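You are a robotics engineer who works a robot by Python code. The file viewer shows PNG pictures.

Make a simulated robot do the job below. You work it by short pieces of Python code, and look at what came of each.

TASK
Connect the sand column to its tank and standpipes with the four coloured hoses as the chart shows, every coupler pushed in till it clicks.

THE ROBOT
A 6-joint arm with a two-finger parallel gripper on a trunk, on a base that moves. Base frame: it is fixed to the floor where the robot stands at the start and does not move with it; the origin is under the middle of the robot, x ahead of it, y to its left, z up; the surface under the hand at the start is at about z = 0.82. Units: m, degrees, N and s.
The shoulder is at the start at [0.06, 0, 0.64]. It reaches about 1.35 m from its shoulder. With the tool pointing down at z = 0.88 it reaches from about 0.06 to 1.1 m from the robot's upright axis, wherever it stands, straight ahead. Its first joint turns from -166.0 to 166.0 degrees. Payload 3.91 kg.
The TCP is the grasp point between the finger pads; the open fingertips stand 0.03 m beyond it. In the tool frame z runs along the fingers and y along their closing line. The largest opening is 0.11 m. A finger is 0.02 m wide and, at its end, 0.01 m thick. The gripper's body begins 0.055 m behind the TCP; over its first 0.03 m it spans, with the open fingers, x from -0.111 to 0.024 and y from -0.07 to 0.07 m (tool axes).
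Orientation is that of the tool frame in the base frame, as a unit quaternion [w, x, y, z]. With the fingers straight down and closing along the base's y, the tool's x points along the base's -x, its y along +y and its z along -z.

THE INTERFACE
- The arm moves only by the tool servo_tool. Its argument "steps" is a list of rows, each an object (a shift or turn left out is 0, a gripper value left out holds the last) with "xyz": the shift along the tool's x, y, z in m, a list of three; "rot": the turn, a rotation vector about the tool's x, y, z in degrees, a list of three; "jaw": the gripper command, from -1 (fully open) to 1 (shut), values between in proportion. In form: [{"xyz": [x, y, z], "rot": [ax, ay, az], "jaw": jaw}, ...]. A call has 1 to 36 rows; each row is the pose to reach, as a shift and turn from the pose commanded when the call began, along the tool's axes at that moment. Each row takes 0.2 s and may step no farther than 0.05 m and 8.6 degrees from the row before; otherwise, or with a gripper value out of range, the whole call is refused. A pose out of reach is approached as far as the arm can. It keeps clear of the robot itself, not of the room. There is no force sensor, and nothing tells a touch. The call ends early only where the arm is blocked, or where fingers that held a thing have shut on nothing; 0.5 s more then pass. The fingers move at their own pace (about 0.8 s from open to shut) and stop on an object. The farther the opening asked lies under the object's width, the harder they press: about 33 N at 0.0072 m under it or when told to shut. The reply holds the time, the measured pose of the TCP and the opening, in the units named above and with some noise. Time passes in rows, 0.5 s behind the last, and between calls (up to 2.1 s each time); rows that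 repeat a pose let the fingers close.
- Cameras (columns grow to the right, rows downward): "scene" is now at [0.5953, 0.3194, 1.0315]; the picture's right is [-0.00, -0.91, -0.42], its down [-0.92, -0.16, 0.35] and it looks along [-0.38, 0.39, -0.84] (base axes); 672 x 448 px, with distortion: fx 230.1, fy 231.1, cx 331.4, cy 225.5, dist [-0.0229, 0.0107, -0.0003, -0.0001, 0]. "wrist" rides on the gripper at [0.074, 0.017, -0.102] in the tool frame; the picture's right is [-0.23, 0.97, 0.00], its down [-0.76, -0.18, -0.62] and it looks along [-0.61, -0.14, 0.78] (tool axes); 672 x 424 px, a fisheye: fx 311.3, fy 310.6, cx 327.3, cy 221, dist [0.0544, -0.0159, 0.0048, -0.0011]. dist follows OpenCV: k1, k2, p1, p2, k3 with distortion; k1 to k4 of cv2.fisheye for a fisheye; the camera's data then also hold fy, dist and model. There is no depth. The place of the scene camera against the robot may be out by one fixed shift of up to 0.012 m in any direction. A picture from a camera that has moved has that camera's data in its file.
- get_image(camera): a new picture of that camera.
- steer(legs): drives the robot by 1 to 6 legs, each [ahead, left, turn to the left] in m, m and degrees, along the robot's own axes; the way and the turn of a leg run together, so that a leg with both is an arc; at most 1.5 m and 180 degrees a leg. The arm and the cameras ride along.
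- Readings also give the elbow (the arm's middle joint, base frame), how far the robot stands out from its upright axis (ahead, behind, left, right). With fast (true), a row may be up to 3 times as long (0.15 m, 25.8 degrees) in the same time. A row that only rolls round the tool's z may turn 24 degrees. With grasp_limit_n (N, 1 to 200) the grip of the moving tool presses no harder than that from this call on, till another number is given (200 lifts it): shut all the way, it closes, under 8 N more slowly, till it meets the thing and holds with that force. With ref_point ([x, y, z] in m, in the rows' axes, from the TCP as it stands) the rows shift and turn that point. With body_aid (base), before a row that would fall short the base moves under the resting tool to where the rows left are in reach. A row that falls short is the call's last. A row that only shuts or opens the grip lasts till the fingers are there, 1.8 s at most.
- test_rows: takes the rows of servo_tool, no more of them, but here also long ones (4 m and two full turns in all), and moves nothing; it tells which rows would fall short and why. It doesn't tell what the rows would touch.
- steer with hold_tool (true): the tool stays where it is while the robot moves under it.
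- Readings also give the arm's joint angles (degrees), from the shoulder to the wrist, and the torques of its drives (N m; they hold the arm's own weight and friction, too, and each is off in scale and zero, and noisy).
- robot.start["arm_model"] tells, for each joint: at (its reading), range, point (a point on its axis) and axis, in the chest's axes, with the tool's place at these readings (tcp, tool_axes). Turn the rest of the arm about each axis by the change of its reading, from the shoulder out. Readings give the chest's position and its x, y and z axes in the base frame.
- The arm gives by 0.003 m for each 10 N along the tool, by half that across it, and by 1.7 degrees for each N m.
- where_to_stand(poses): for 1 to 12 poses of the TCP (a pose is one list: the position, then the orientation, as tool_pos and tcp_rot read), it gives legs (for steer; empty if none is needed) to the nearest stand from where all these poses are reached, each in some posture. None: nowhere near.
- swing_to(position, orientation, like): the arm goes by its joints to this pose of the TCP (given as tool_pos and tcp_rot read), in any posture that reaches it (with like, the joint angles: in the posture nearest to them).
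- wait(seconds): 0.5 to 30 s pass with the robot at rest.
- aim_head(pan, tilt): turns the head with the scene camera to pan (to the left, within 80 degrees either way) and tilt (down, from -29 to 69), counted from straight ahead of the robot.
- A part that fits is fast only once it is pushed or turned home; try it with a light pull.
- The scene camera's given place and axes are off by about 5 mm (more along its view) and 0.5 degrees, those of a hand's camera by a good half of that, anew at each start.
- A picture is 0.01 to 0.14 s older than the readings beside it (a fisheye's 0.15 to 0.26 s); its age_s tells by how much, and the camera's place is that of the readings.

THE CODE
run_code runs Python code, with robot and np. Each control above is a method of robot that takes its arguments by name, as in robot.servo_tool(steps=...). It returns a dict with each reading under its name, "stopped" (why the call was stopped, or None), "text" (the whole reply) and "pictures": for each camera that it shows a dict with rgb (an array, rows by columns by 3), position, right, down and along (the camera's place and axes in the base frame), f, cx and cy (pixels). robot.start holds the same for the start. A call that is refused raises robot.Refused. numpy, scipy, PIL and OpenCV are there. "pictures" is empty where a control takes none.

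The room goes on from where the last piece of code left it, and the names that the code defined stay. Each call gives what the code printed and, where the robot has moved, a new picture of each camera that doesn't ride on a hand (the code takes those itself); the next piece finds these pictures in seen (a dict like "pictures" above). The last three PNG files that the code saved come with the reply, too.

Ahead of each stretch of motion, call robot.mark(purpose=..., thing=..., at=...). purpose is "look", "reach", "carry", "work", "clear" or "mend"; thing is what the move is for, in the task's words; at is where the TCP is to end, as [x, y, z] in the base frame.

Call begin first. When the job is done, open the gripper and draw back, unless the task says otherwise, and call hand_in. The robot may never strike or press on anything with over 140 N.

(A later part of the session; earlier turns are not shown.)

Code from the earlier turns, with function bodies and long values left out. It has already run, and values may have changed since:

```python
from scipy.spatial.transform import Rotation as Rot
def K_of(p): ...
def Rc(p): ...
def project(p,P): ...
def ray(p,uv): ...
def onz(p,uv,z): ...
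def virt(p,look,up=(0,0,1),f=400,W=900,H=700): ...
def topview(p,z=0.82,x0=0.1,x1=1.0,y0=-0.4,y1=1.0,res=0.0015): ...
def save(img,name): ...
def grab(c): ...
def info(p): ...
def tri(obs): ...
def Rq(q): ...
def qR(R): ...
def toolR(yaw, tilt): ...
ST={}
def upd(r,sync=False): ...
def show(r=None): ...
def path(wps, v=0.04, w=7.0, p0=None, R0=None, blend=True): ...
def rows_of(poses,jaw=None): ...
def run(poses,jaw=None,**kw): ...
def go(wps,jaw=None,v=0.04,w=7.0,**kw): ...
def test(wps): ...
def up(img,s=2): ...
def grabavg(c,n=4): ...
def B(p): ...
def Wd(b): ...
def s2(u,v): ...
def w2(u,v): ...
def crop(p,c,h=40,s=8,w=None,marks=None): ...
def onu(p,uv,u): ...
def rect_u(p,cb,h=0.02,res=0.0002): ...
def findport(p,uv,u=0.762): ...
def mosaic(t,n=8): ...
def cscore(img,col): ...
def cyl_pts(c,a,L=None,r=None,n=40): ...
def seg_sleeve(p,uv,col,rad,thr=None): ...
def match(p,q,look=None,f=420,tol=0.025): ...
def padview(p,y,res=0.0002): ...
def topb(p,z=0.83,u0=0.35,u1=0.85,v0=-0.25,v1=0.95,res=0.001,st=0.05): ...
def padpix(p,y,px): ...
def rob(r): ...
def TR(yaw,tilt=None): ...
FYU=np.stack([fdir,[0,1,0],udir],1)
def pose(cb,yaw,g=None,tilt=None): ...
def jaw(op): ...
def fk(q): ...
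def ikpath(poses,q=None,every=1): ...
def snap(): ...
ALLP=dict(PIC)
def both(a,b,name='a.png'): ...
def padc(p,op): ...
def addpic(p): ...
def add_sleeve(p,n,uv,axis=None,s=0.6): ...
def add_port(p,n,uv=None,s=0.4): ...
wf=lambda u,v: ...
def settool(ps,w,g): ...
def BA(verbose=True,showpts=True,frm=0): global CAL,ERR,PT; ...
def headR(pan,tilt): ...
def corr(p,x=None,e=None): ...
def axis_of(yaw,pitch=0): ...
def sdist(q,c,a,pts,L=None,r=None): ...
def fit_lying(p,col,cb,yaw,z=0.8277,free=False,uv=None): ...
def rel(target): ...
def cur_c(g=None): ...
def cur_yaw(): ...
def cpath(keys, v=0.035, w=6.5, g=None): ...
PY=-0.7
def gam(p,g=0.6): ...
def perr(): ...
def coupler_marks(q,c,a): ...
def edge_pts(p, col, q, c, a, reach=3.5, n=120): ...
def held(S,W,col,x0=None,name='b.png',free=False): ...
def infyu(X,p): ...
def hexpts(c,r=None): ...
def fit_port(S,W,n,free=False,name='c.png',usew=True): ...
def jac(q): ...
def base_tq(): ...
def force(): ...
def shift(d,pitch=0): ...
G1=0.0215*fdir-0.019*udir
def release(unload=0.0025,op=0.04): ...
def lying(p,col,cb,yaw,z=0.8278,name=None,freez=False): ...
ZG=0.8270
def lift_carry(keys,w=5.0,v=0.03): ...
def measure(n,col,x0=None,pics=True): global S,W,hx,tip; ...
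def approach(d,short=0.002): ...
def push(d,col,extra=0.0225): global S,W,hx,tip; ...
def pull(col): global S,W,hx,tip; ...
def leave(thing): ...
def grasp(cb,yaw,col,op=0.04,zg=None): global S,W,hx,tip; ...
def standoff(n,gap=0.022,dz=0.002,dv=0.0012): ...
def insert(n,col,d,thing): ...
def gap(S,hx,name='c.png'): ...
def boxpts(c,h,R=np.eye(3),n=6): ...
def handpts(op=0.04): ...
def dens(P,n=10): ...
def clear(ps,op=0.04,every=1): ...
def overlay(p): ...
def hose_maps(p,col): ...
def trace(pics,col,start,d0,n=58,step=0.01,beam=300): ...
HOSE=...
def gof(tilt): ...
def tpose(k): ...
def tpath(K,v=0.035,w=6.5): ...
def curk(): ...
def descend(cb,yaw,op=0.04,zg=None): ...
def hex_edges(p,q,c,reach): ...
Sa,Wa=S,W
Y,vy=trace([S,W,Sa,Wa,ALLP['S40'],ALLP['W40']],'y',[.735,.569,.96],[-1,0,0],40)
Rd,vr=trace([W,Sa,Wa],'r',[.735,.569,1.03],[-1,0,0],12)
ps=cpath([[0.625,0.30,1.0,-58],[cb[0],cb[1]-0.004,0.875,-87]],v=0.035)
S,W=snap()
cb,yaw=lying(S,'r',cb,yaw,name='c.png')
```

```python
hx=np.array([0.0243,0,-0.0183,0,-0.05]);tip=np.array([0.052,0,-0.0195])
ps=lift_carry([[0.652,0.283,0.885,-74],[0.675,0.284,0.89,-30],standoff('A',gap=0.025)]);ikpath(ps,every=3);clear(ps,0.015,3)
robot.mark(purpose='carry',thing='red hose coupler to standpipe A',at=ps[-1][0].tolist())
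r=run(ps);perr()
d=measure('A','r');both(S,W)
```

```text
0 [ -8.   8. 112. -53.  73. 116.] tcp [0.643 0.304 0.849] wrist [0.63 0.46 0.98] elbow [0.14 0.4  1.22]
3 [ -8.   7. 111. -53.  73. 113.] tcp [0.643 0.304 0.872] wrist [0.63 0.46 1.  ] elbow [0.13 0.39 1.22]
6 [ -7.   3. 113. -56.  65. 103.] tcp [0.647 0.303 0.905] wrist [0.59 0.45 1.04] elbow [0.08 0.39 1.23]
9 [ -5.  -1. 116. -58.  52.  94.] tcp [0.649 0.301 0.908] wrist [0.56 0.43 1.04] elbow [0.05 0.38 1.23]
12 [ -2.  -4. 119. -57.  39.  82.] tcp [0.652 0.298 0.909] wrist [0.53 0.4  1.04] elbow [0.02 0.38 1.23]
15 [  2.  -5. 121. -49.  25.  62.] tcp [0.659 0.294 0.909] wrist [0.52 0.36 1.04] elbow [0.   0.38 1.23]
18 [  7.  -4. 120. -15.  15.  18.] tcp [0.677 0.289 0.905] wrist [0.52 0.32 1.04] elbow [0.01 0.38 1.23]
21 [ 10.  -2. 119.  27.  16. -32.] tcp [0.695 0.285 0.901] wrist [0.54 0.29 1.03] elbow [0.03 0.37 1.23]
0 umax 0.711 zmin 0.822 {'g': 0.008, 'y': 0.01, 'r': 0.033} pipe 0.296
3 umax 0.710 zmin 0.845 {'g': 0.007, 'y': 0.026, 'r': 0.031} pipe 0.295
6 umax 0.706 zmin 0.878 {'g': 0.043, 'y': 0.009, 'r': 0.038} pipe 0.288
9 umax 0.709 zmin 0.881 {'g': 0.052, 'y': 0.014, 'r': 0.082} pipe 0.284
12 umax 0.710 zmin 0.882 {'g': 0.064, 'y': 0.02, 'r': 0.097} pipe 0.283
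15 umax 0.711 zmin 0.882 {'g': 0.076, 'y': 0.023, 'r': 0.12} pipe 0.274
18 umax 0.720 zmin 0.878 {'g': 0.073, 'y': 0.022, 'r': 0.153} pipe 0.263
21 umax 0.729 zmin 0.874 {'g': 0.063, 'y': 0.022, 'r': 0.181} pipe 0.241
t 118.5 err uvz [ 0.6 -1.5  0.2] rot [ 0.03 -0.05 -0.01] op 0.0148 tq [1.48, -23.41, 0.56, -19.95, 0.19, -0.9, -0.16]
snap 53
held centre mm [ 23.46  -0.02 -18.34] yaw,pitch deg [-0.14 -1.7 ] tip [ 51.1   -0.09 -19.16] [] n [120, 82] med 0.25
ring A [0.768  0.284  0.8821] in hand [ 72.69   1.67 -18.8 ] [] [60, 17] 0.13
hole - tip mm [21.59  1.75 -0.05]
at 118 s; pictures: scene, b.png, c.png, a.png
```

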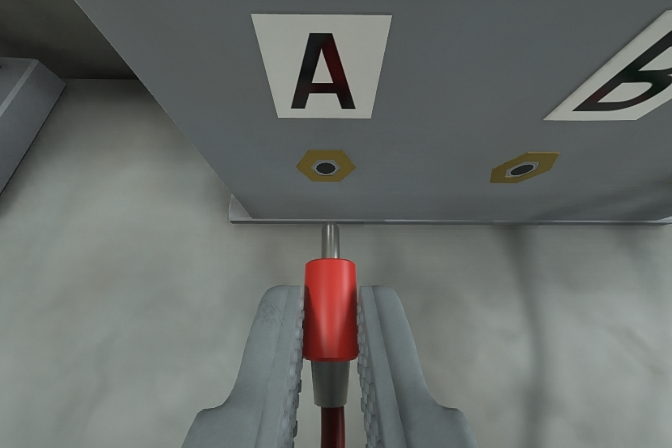

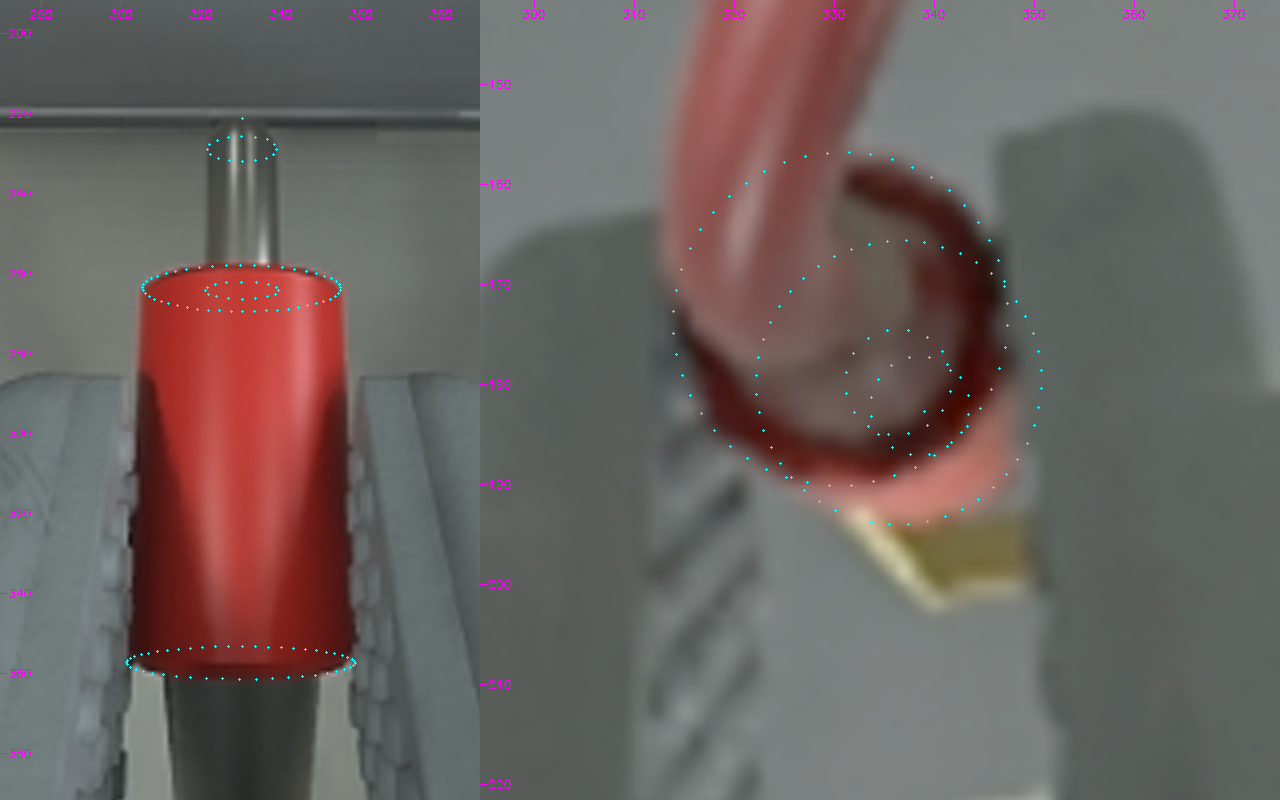

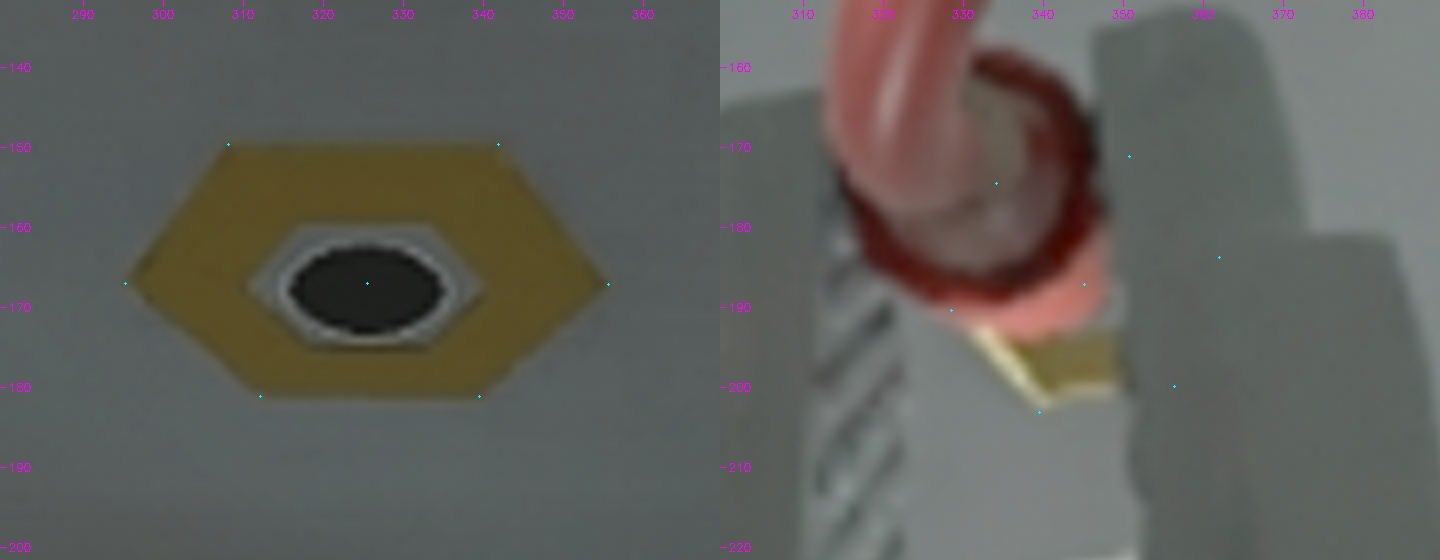

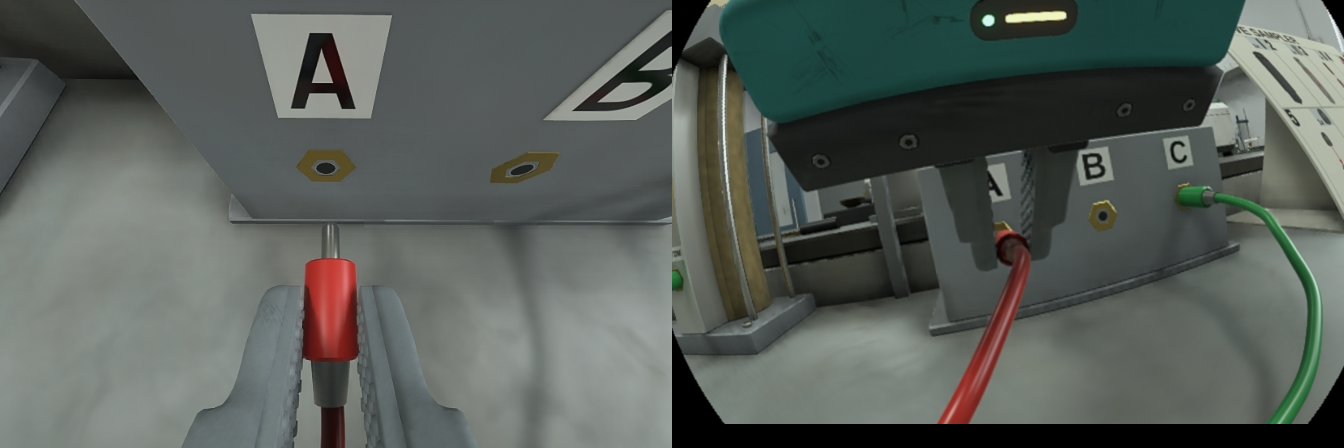

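```python
LV=np.stack([axis_of(PY),axis_of(PY+90),[0,0,1]],1)
def shift(d,pitch=0):
    g=FYU@tip;c=ST['cp']+ST['cR']@g+LV@np.array(d,float);R=ST['cR']@Rot.from_rotvec([0,-pitch,0],degrees=True).as_matrix();return (c-R@g,R)
def measure(n,col,x0=None,pics=True):
    global S,W,hx,tip
    S,W=snap();hx,tip=held(S,W,col,x0=hx if x0 is None else x0,name='b.png' if pics else None);o=fit_port(S,W,n,name='c.png' if pics else None)
    d=LV.T@ST['cR']@FYU@(o-tip-[0,0,0.0004]);print('hole - tip mm',(d*1e3).round(2));return d
def insert(n,col,d,thing,pitch=0,tol=0.0017):
    robot.mark(purpose='work',thing=thing,at=shift([d[0]+0.0148,d[1],d[2]])[0].tolist())
    f=d[0]-0.002;run([shift([f*a,d[1]*b,(d[2]+0.0003)*b],pitch*b) for a,b in[(0.25,0.5),(0.62,1),(0.88,1),(1,1)]]);perr()
    d=measure(n,col)
    if np.hypot(d[1],d[2])>tol or not 0.0005<d[0]<0.005: print('not aligned');return d
    g,F=push(d*[1,0.8,0.8],col)
    if g<0.7 and F>17: pull(col)
    else: print('not home?')
    return d
d=insert('A','r',d,'push red coupler into A',pitch=1.5)
```

```text
t 120.4 err uvz [ 0.7 -1.4 -0.4] rot [ 0.02  0.04 -0.02] op 0.0148 tq [1.06, -24.66, 1.01, -19.95, 0.46, -1.01, -0.35]
snap 54
held centre mm [ 23.39   0.01 -18.32] yaw,pitch deg [-0.5  -2.36] tip [ 51.01  -0.23 -19.46] [] n [119, 78] med 0.28
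ring A [0.7684 0.283  0.8802] in hand [ 53.41  -1.16 -20.22] [] [54, 19] 0.26
hole - tip mm [ 2.43 -0.93 -1.1 ]
t 122.3 err uvz [-6.3 -1.5  0.6] rot [-0.01  0.41 -0.01] op 0.0148 tq [0.88, -20.09, 0.77, -26.02, 0.72, -3.25, -0.35]
force by hand uvz N [19.6 -2.1 -2. ]
snap 55
held centre mm [ 23.56   0.01 -17.89] yaw,pitch deg [-0.79  0.05] tip [ 51.2   -0.37 -17.87] [] n [97, 66] med 0.28
gap mm [-0.01  0.04]
t 123.2 err uvz [ 4.3 -1.4 -1.4] rot [-0.17 -0.79 -0.28] op 0.0148 tq [0.71, -26.33, 1.21, -16.64, -0.06, 0.73, -0.19]
force by hand uvz N [-9.7  1.6 -2.1]
snap 56
held centre mm [ 23.63   0.03 -17.75] yaw,pitch deg [-0.75  0.71] tip [ 51.27  -0.34 -17.41] [] n [97, 67] med 0.22
gap mm [-0.08  0.12]
at 123 s; pictures: scene, c.png, a.png, b.png
```

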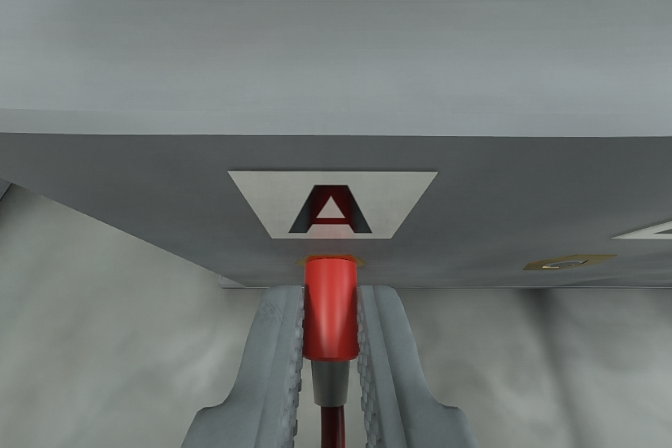

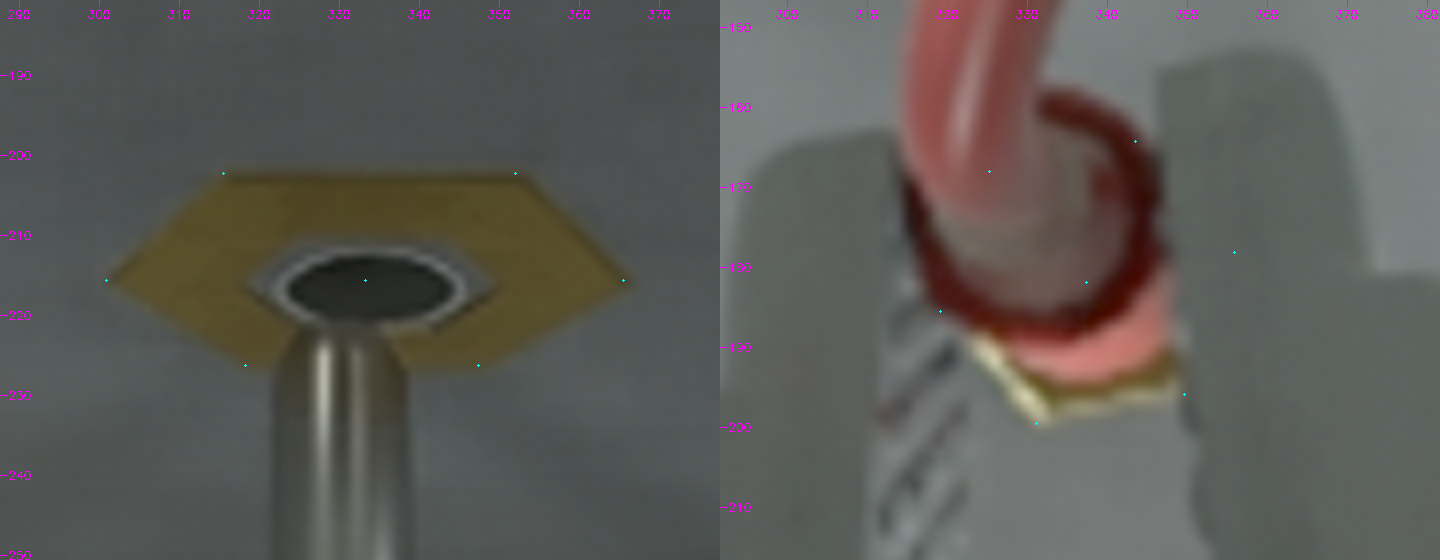

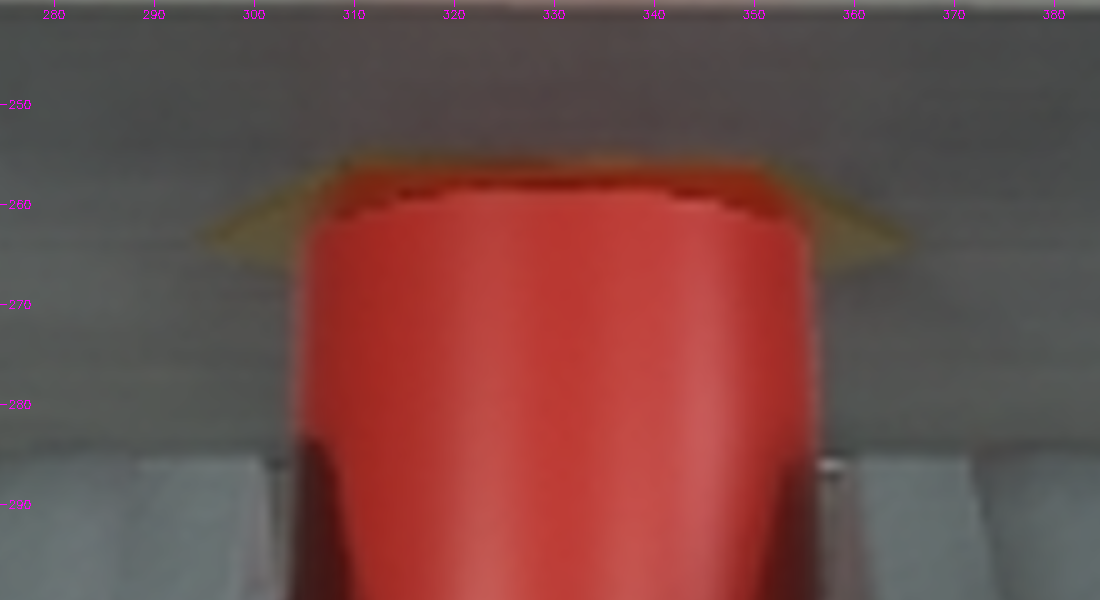

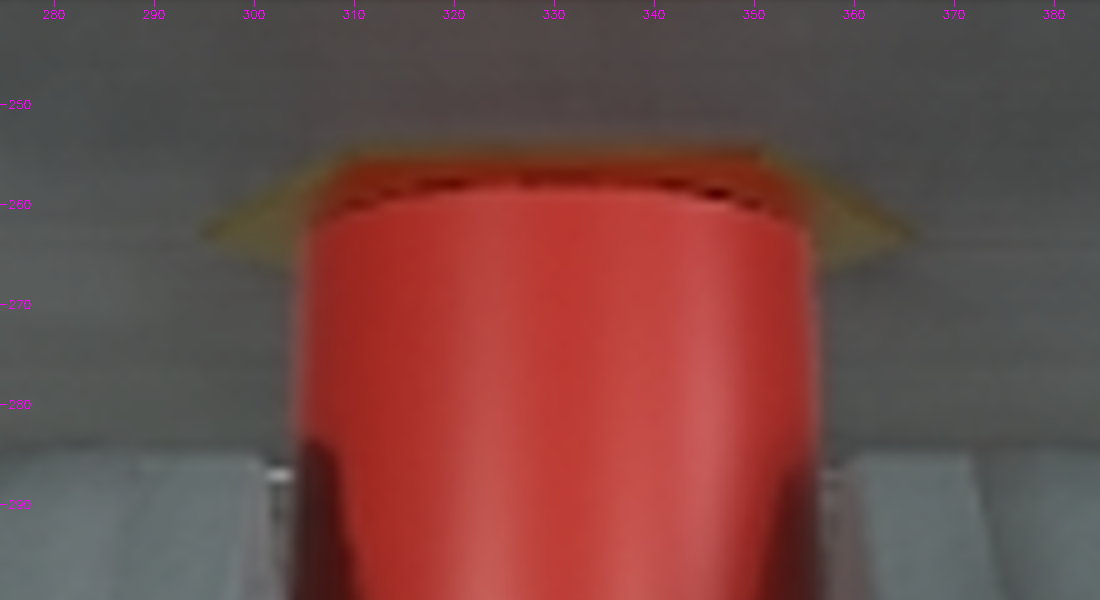

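```python
leave('red coupler in A');S,W=snap();both(S,W,'a.png')
cb,yaw=lying(ALLP['S50'],'y',[.443,.107],-104)
k=curk();ps=tpath([k,[0.66,0.25,0.95,-18,50],[0.50,0.14,0.93,-85,50],[cb[0]+0.002,cb[1]+0.004,0.872,yaw,50]],v=0.04);ikpath(ps,every=3);clear(ps,every=4)
robot.mark(purpose='reach',thing='yellow hose, right coupler',at=pose([cb[0],cb[1],ZG],yaw,G1)[0].tolist())
r=run(ps,jaw(0.028));perr()
S,W=snap();both(S,W,'b.png');cb,yaw=lying(S,'y',cb,yaw);save(topb(S,0.825,.37,.5,-.02,.18,0.0002,0.02),'c.png')
```

```text
snap 57
lying y [0.4449 0.1115 0.8278] yaw,pitch [-103.3   -0. ] 101 0.12 in hand [ -21.6 -315.7 -238.3]
0 [ 10.  -4. 117.  18.  17. -21.] tcp [0.689 0.281 0.934] wrist [0.53 0.29 1.06] elbow [0.02 0.38 1.24]
3 [  8. -10. 118. -24.  24.  30.] tcp [0.632 0.253 0.969] wrist [0.49 0.31 1.1 ] elbow [-0.04  0.39  1.23]
6 [  7. -12. 120. -46.  35.  63.] tcp [0.588 0.225 0.967] wrist [0.47 0.33 1.1 ] elbow [-0.06  0.39  1.23]
9 [  6. -11. 121. -53.  49.  81.] tcp [0.552 0.199 0.962] wrist [0.47 0.33 1.09] elbow [-0.06  0.39  1.23]
12 [  6. -10. 120. -55.  63.  94.] tcp [0.515 0.173 0.954] wrist [0.48 0.33 1.09] elbow [-0.05  0.38  1.23]
15 [  9.  -8. 122. -53.  72. 107.] tcp [0.472 0.147 0.921] wrist [0.49 0.3  1.05] elbow [-0.02  0.38  1.23]
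17 [ 11.  -7. 124. -53.  75. 113.] tcp [0.452 0.136 0.891] wrist [0.49 0.29 1.02] elbow [-0.01  0.38  1.23]
0 umax 0.723 zmin 0.908 {'g': 0.094, 'y': 0.051, 'r': 0.189} pipe 0.242
4 umax 0.669 zmin 0.942 {'g': 0.096, 'y': 0.092, 'r': 0.201} pipe 0.217
8 umax 0.624 zmin 0.937 {'g': 0.098, 'y': 0.091, 'r': 0.196} pipe 0.173
12 umax 0.578 zmin 0.927 {'g': 0.114, 'y': 0.08, 'r': 0.206} pipe 0.157
16 umax 0.551 zmin 0.874 {'g': 0.085, 'y': 0.029, 'r': 0.219} pipe 0.120
17 umax 0.549 zmin 0.864 {'g': 0.077, 'y': 0.023, 'r': 0.225} pipe 0.117
t 129.0 err uvz [ 2.  -0.9 -1.8] rot [-0.04  0.   -0.07] op 0.0286 tq [1.45, -17.79, 1.24, -18.58, -0.94, 0.47, -0.23]
snap 58
lying y [0.4442 0.1122 0.8278] yaw,pitch [-103.    0.] 109 0.18 in hand [ 24.9  -4.  -61.4]
at 129 s; pictures: scene, a.png, b.png, c.png
```

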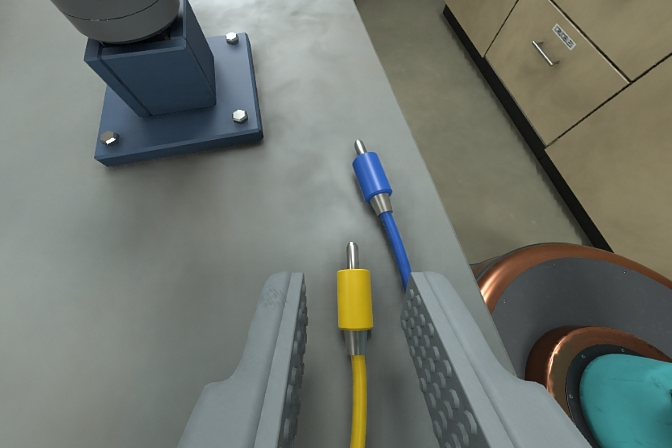

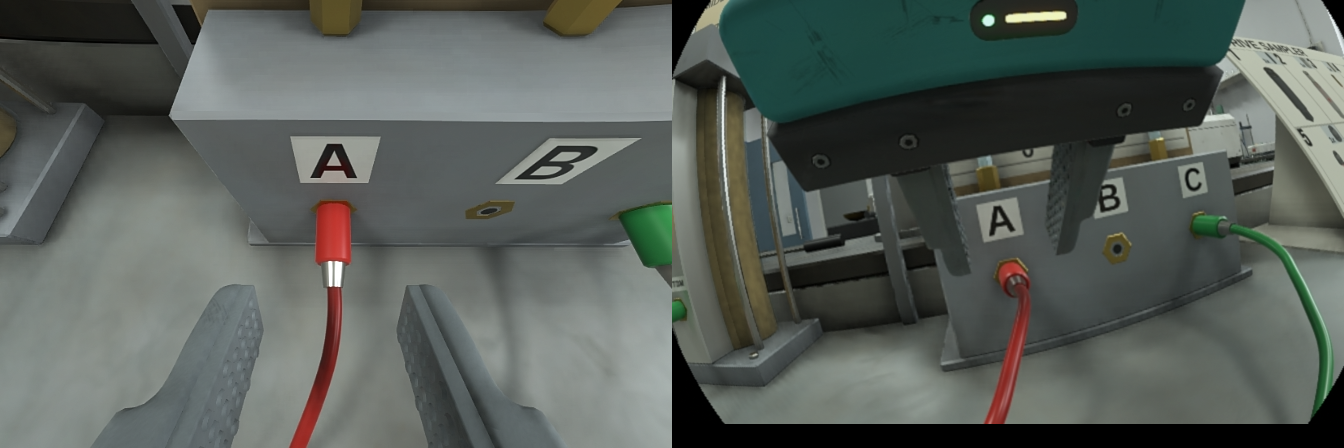

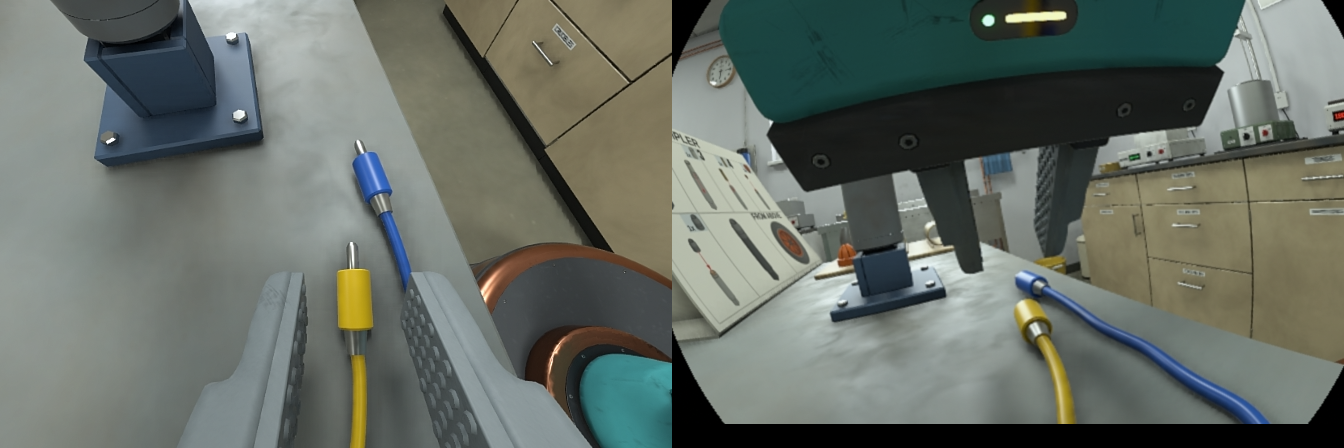

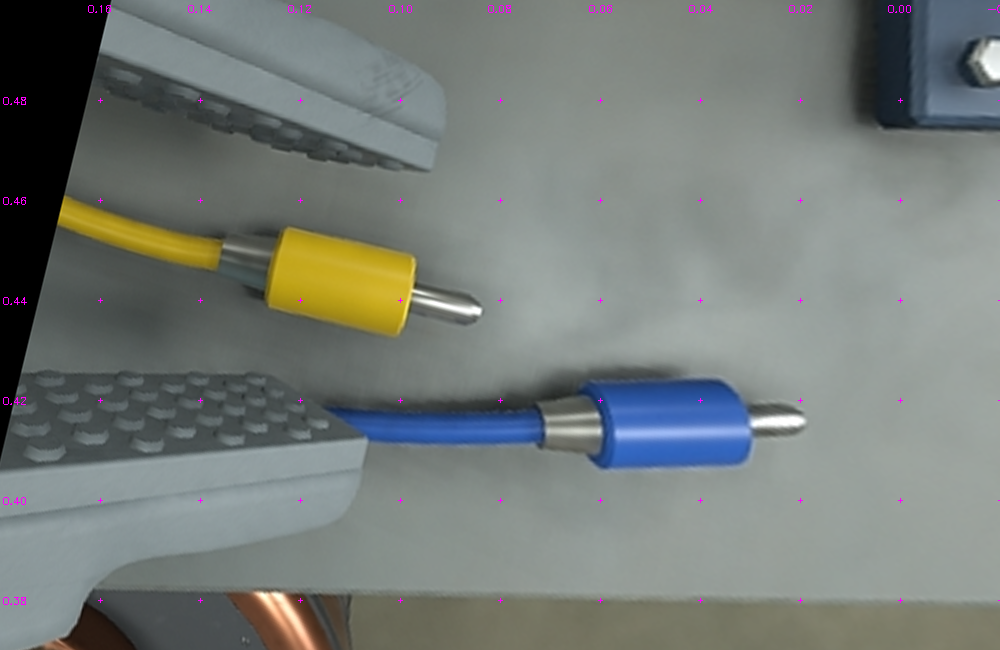

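```python
grasp(cb+[0.0015,0,0],yaw,'y',op=0.028,zg=0.8275)
```

```text
t 130.4 err uvz [ 2.6 -0.1 -0.1] rot [ 0.03 -0.03  0.11] op 0.0286 tq [1.41, -15.37, 0.84, -15.74, 0.02, 0.32, -0.23]
force by hand uvz N [-1.2  0.2 -5.7]
t 131.0 err uvz [ 2.3  0.4 -0.2] rot [-0.2   0.08 -0.  ] op 0.0143 tq [0.69, -14.28, 1.04, -14.93, 0.12, -0.22, -0.24]
force by hand uvz N [ 0.6  0.  -7.7]
snap 59
held centre mm [ 21.89   0.09 -18.72] yaw,pitch deg [0.96 2.63] tip [ 49.51   0.56 -17.46] [] n [89, 88] med 0.32
at 131 s; pictures: scene, a.png, b.png
```

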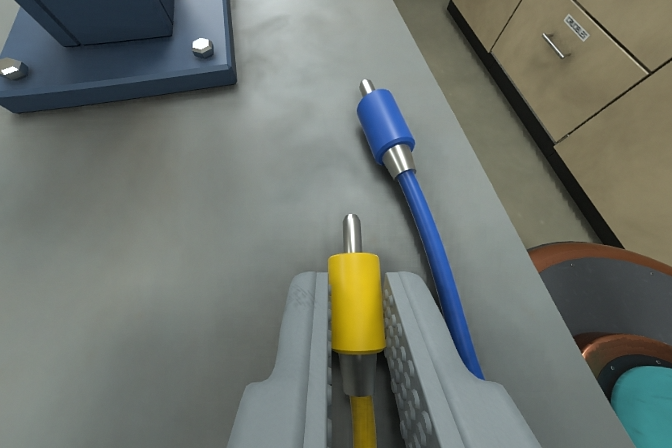

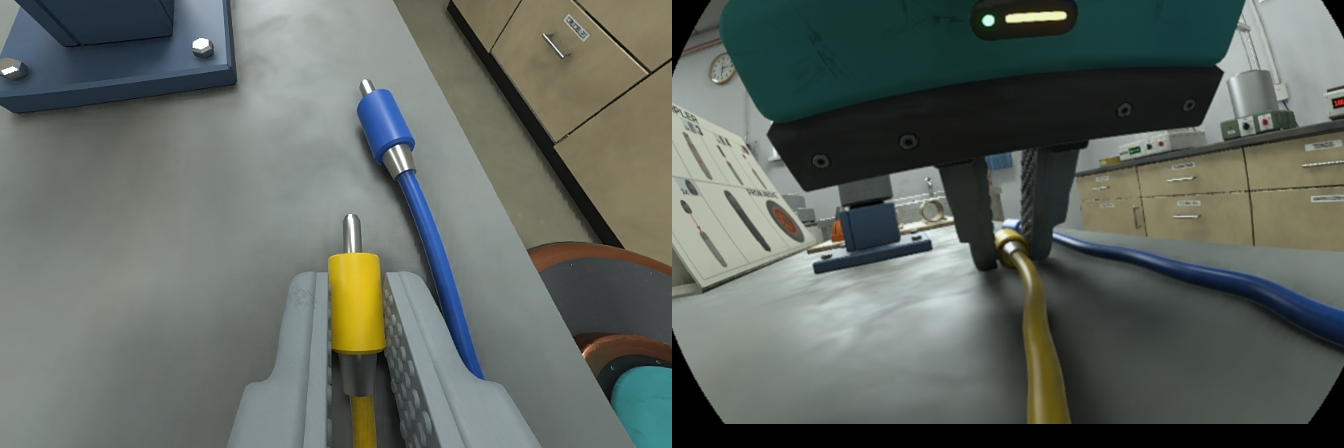

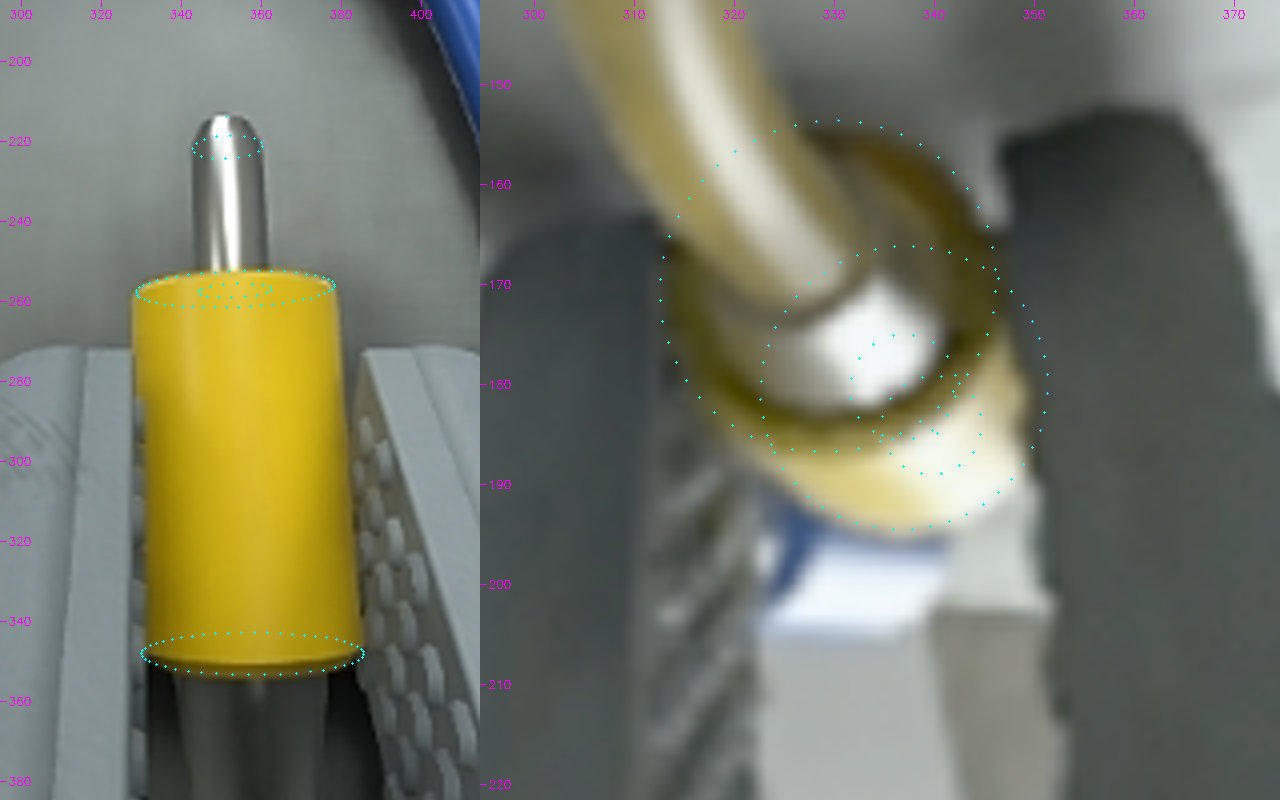

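```python
ps=lift_carry([[0.465,0.135,0.885,-88],[0.60,0.195,0.905,-35],standoff('B',gap=0.023,dv=0.002)]);ikpath(ps,every=4);clear(ps,0.015,4)
robot.mark(purpose='carry',thing='yellow hose coupler to standpipe B',at=ps[-1][0].tolist())
r=run(ps);perr()
d=measure('B','y');both(S,W)
```

```text
0 [ 11.  -5. 127. -54.  71. 117.] tcp [0.449 0.134 0.85 ] wrist [0.48 0.29 0.98] elbow [0.01 0.38 1.24]
4 [ 10.  -8. 126. -54.  70. 111.] tcp [0.454 0.143 0.883] wrist [0.47 0.3  1.01] elbow [-0.02  0.38  1.23]
8 [  7. -12. 127. -57.  60.  99.] tcp [0.48  0.169 0.911] wrist [0.45 0.32 1.04] elbow [-0.06  0.39  1.23]
12 [  7. -13. 127. -57.  46.  86.] tcp [0.52  0.191 0.92 ] wrist [0.44 0.33 1.05] elbow [-0.08  0.39  1.23]
16 [  9. -12. 125. -50.  31.  66.] tcp [0.569 0.205 0.924] wrist [0.45 0.31 1.06] elbow [-0.07  0.39  1.23]
20 [ 13.  -8. 122. -20.  17.  24.] tcp [0.625 0.211 0.919] wrist [0.48 0.27 1.05] elbow [-0.03  0.39  1.23]
24 [ 17.  -1. 118.  38.  18. -46.] tcp [0.688 0.21  0.901] wrist [0.53 0.22 1.03] elbow [0.04 0.37 1.23]
25 [ 17.  -0. 117.  42.  19. -51.] tcp [0.695 0.21  0.898] wrist [0.54 0.21 1.03] elbow [0.05 0.37 1.23]
0 umax 0.545 zmin 0.823 {'g': 0.053, 'y': 0.019, 'r': 0.221} pipe 0.115
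4 umax 0.539 zmin 0.856 {'g': 0.078, 'y': 0.015, 'r': 0.217} pipe 0.127
8 umax 0.543 zmin 0.884 {'g': 0.113, 'y': 0.045, 'r': 0.204} pipe 0.162
12 umax 0.580 zmin 0.893 {'g': 0.089, 'y': 0.057, 'r': 0.192} pipe 0.160
16 umax 0.627 zmin 0.897 {'g': 0.06, 'y': 0.057, 'r': 0.198} pipe 0.171
20 umax 0.674 zmin 0.892 {'g': 0.039, 'y': 0.046, 'r': 0.218} pipe 0.182
24 umax 0.724 zmin 0.874 {'g': 0.04, 'y': 0.037, 'r': 0.249} pipe 0.171
25 umax 0.730 zmin 0.871 {'g': 0.041, 'y': 0.039, 'r': 0.253} pipe 0.168
t 136.8 err uvz [ 0.5 -1.3 -2.5] rot [ 0.21 -0.46 -0.03] op 0.0142 tq [1.11, -24.94, 1.39, -20.61, 0.5, -0.58, -0.29]
snap 60
held centre mm [ 21.35  -0.12 -19.49] yaw,pitch deg [-0.92 -2.26] tip [ 48.98  -0.56 -20.59] [] n [100, 76] med 0.28
ring B [0.7677 0.2083 0.8794] in hand [ 71.58   0.32 -17.05] [] [60, 18] 0.3
hole - tip mm [22.6   0.88  3.13]
at 137 s; pictures: scene, b.png, c.png, a.png
```

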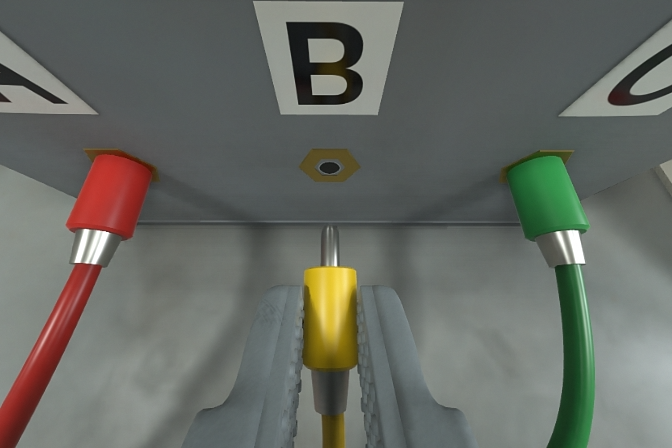

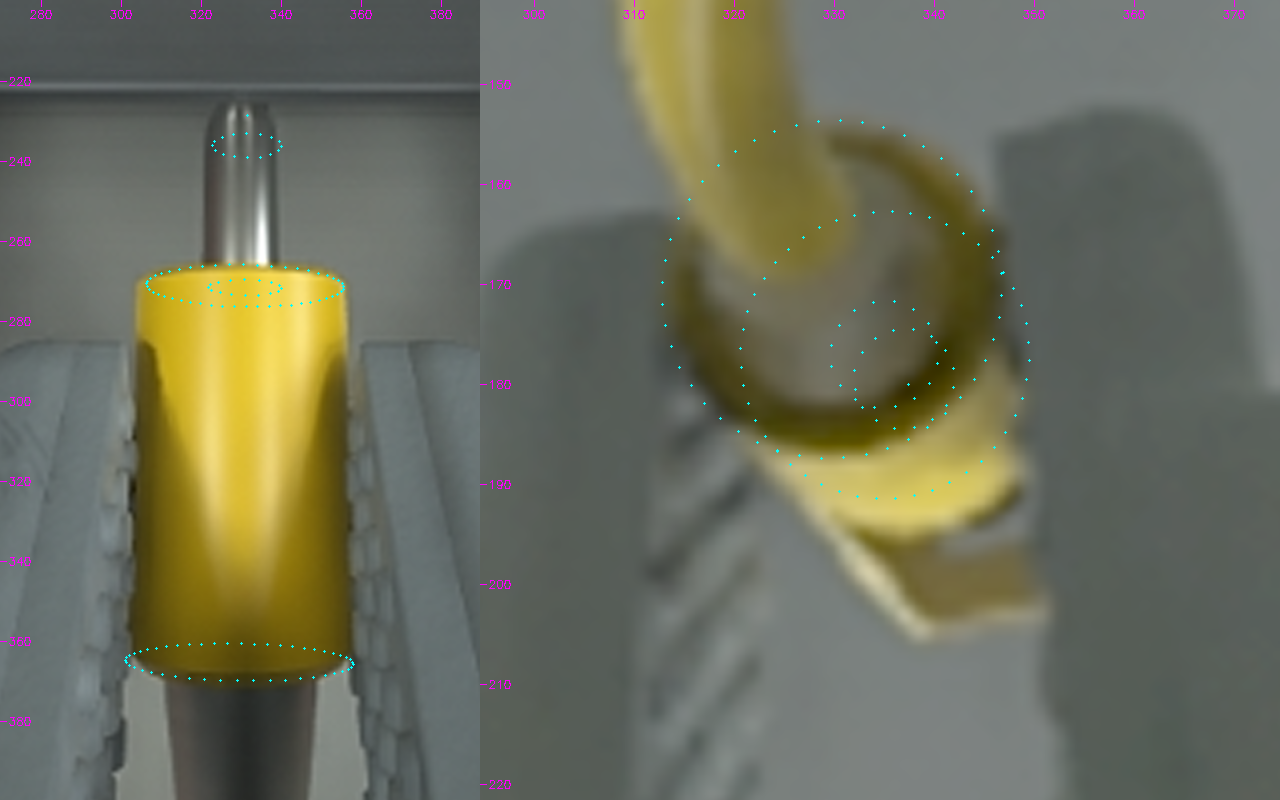

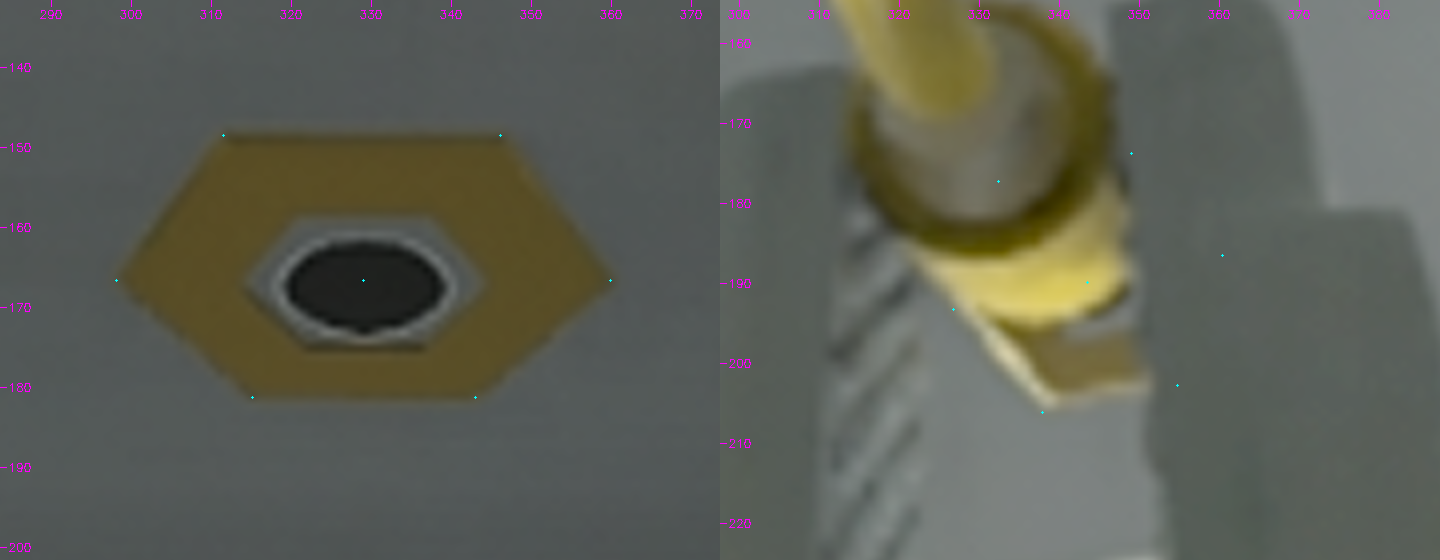

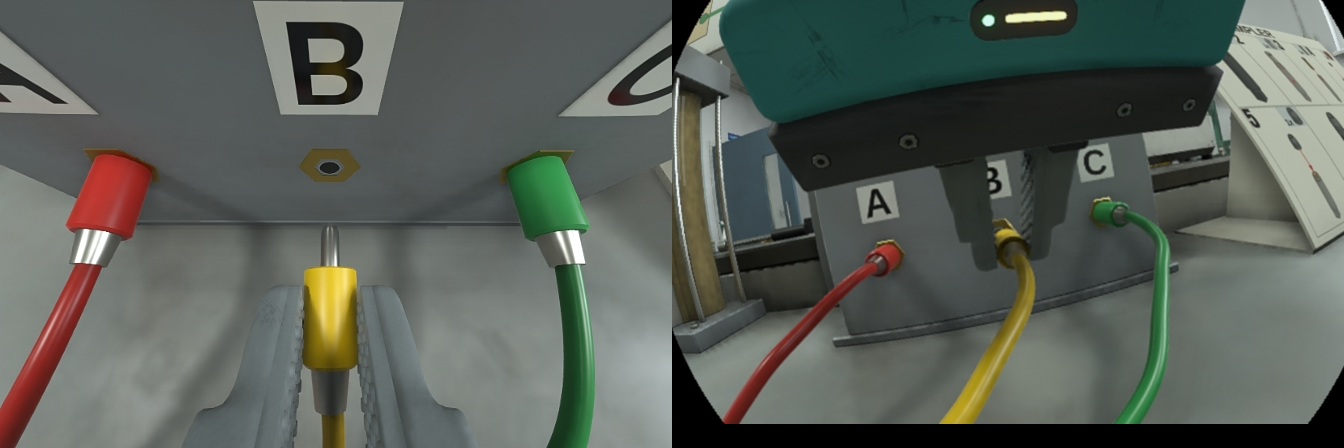

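```python
_held=held
hx=np.array([0.0218,0.0,-0.0186,0.001,0.043]);tip=np.array([0.0494,0.00005,-0.0174])
held=lambda *a,**k:(hx,tip)
d=measure('B','y',pics=False)
d=insert('B','y',d,'push yellow coupler into B',pitch=-2.0)
held=_held
```

```text
snap 61
ring B [0.7677 0.2083 0.8794] in hand [ 71.57   0.33 -17.05] [] [60, 18] 0.29
hole - tip mm [22.17  0.28 -0.05]
t 138.1 err uvz [ 0.5  0.1 -1.4] rot [ 0.27 -0.28 -0.07] op 0.0142 tq [1.29, -26.94, 0.35, -20.68, 0.45, -0.8, -0.33]
snap 62
ring B [0.7673 0.2094 0.8813] in hand [ 50.97  -0.22 -16.13] [] [57, 20] 0.24
hole - tip mm [ 1.6  -0.27  0.82]
t 140.1 err uvz [-5.9 -0.9  0.2] rot [ 0.32  0.44 -0.06] op 0.0142 tq [-1.77, -22.09, 0.52, -26.86, 1.33, -3.45, -0.41]
force by hand uvz N [23.7 -1.2 -1.9]
snap 63
gap mm [ 0.   -0.05]
t 140.9 err uvz [ 4.6 -1.  -1.8] rot [ 0.26 -0.52 -0.17] op 0.0142 tq [1.04, -30.32, 1.07, -17.47, 0.1, 0.33, -0.27]
force by hand uvz N [-7.9  1.6 -0.4]
snap 64
gap mm [0.15 0.15]
at 141 s; pictures: scene, c.png, a.png, b.png
```

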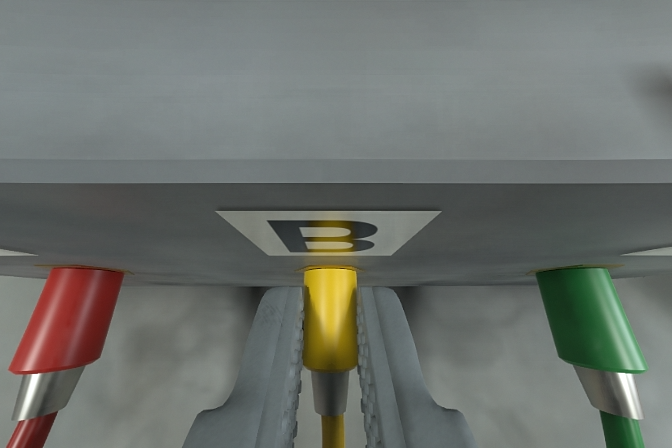

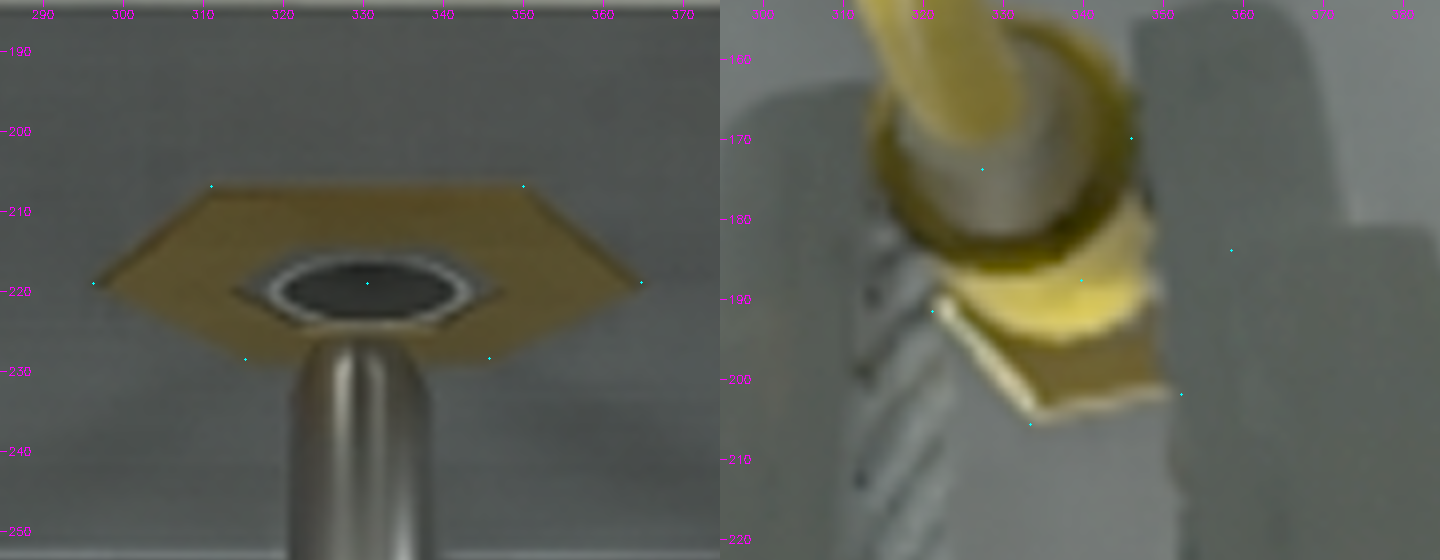

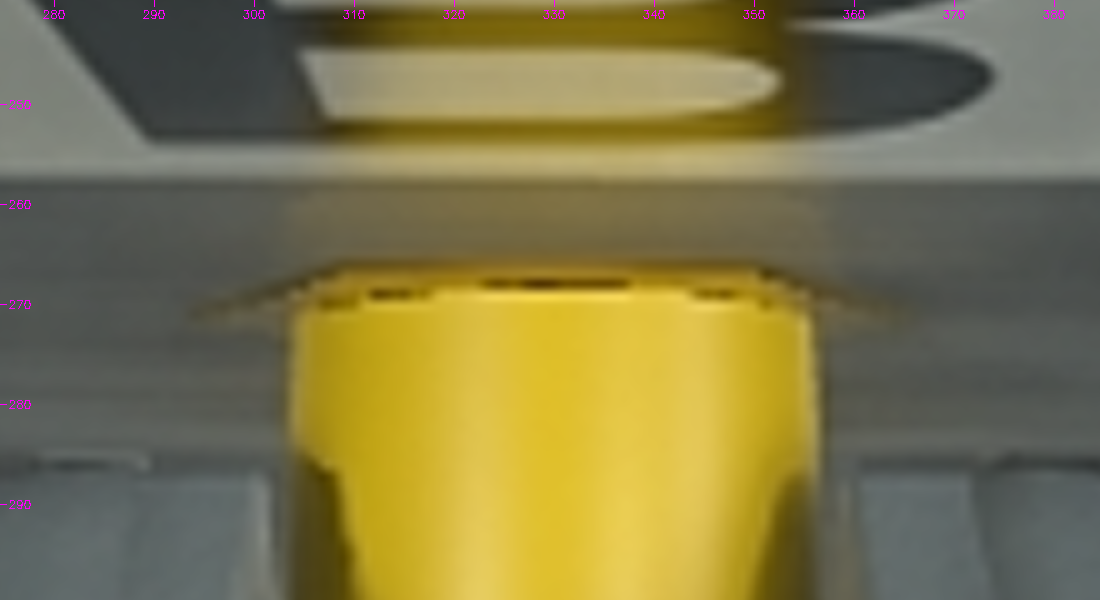

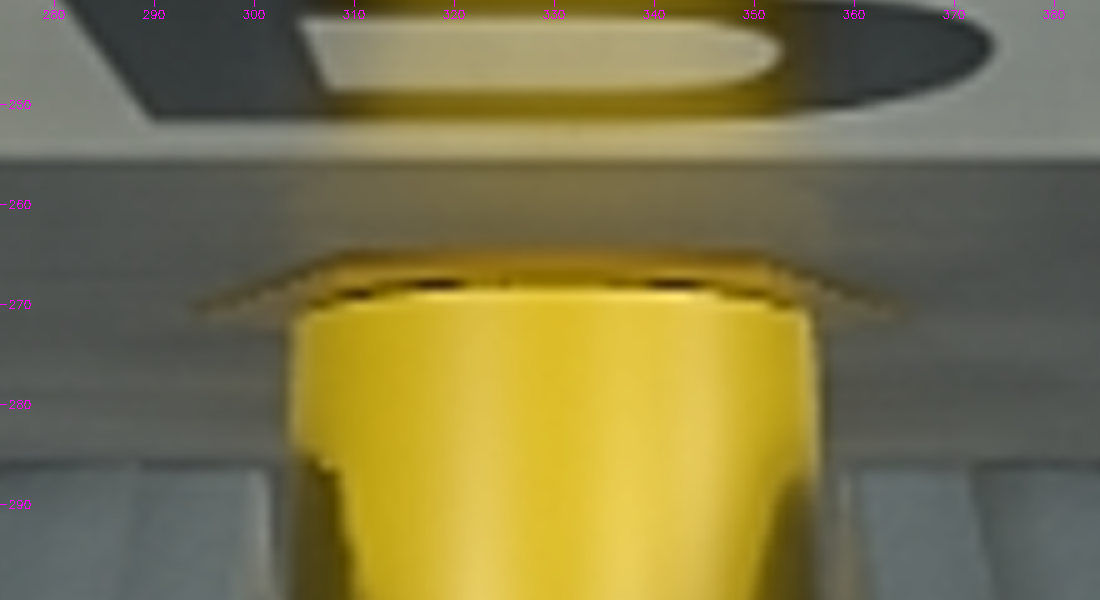

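```python
leave('yellow coupler in B');S,W=snap();both(S,W,'a.png');Sa,Wa=S,W
cb,yaw=lying(ALLP['W40'],'b',B(onz(corr(ALLP['W40']),wf(721,261),0.8278)[0]),89)
k=curk();ps=tpath([k,[0.66,0.23,0.955,12,50],[0.47,0.42,0.96,65,50],[cb[0],cb[1]-0.006,0.88,88,50]],v=0.04);ikpath(ps,every=4)
robot.mark(purpose='reach',thing='blue hose, left coupler',at=pose([cb[0],cb[1],ZG],yaw,G1)[0].tolist())
n=[i for i,p in enumerate(ps) if B(p[0])[1]<0.47][-1]+1
r=run(ps[:n]);perr()
S,W=snap();both(S,W,'b.png')
```

```text
snap 65
lying b [0.438  0.6811 0.8278] yaw,pitch [76.  0.] 93 0.45 in hand [ 76.9 225.3  -1.9]
0 [ 18.  -2. 114.  35.  26. -46.] tcp [0.688 0.212 0.939] wrist [0.53 0.21 1.08] elbow [0.03 0.37 1.23]
4 [ 24. -11. 118.  52.  48. -77.] tcp [0.586 0.252 0.976] wrist [0.44 0.19 1.11] elbow [-0.04  0.4   1.23]
8 [ 24. -16. 123.  53.  68. -93.] tcp [0.496 0.33  0.979] wrist [0.4  0.21 1.11] elbow [-0.1   0.43  1.22]
12 [  9. -18. 125.  52.  74. -99.] tcp [0.449 0.464 0.969] wrist [0.4  0.31 1.1 ] elbow [-0.12  0.4   1.22]
16 [ -10.  -14.  128.   55.   64. -100.] tcp [0.437 0.61  0.916] wrist [0.43 0.45 1.05] elbow [-0.09  0.36  1.23]
18 [ -16.  -12.  128.   57.   60. -101.] tcp [0.437 0.654 0.899] wrist [0.43 0.5  1.03] elbow [-0.06  0.36  1.23]
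t 145.7 err uvz [ 0.1 -1.  -1. ] rot [-0.08 -0.25 -0.37] op 0.0402 tq [0.85, -6.65, 0.61, -19.64, 1.28, 0.39, -0.39]
snap 66
at 146 s; pictures: scene, a.png, b.png
```

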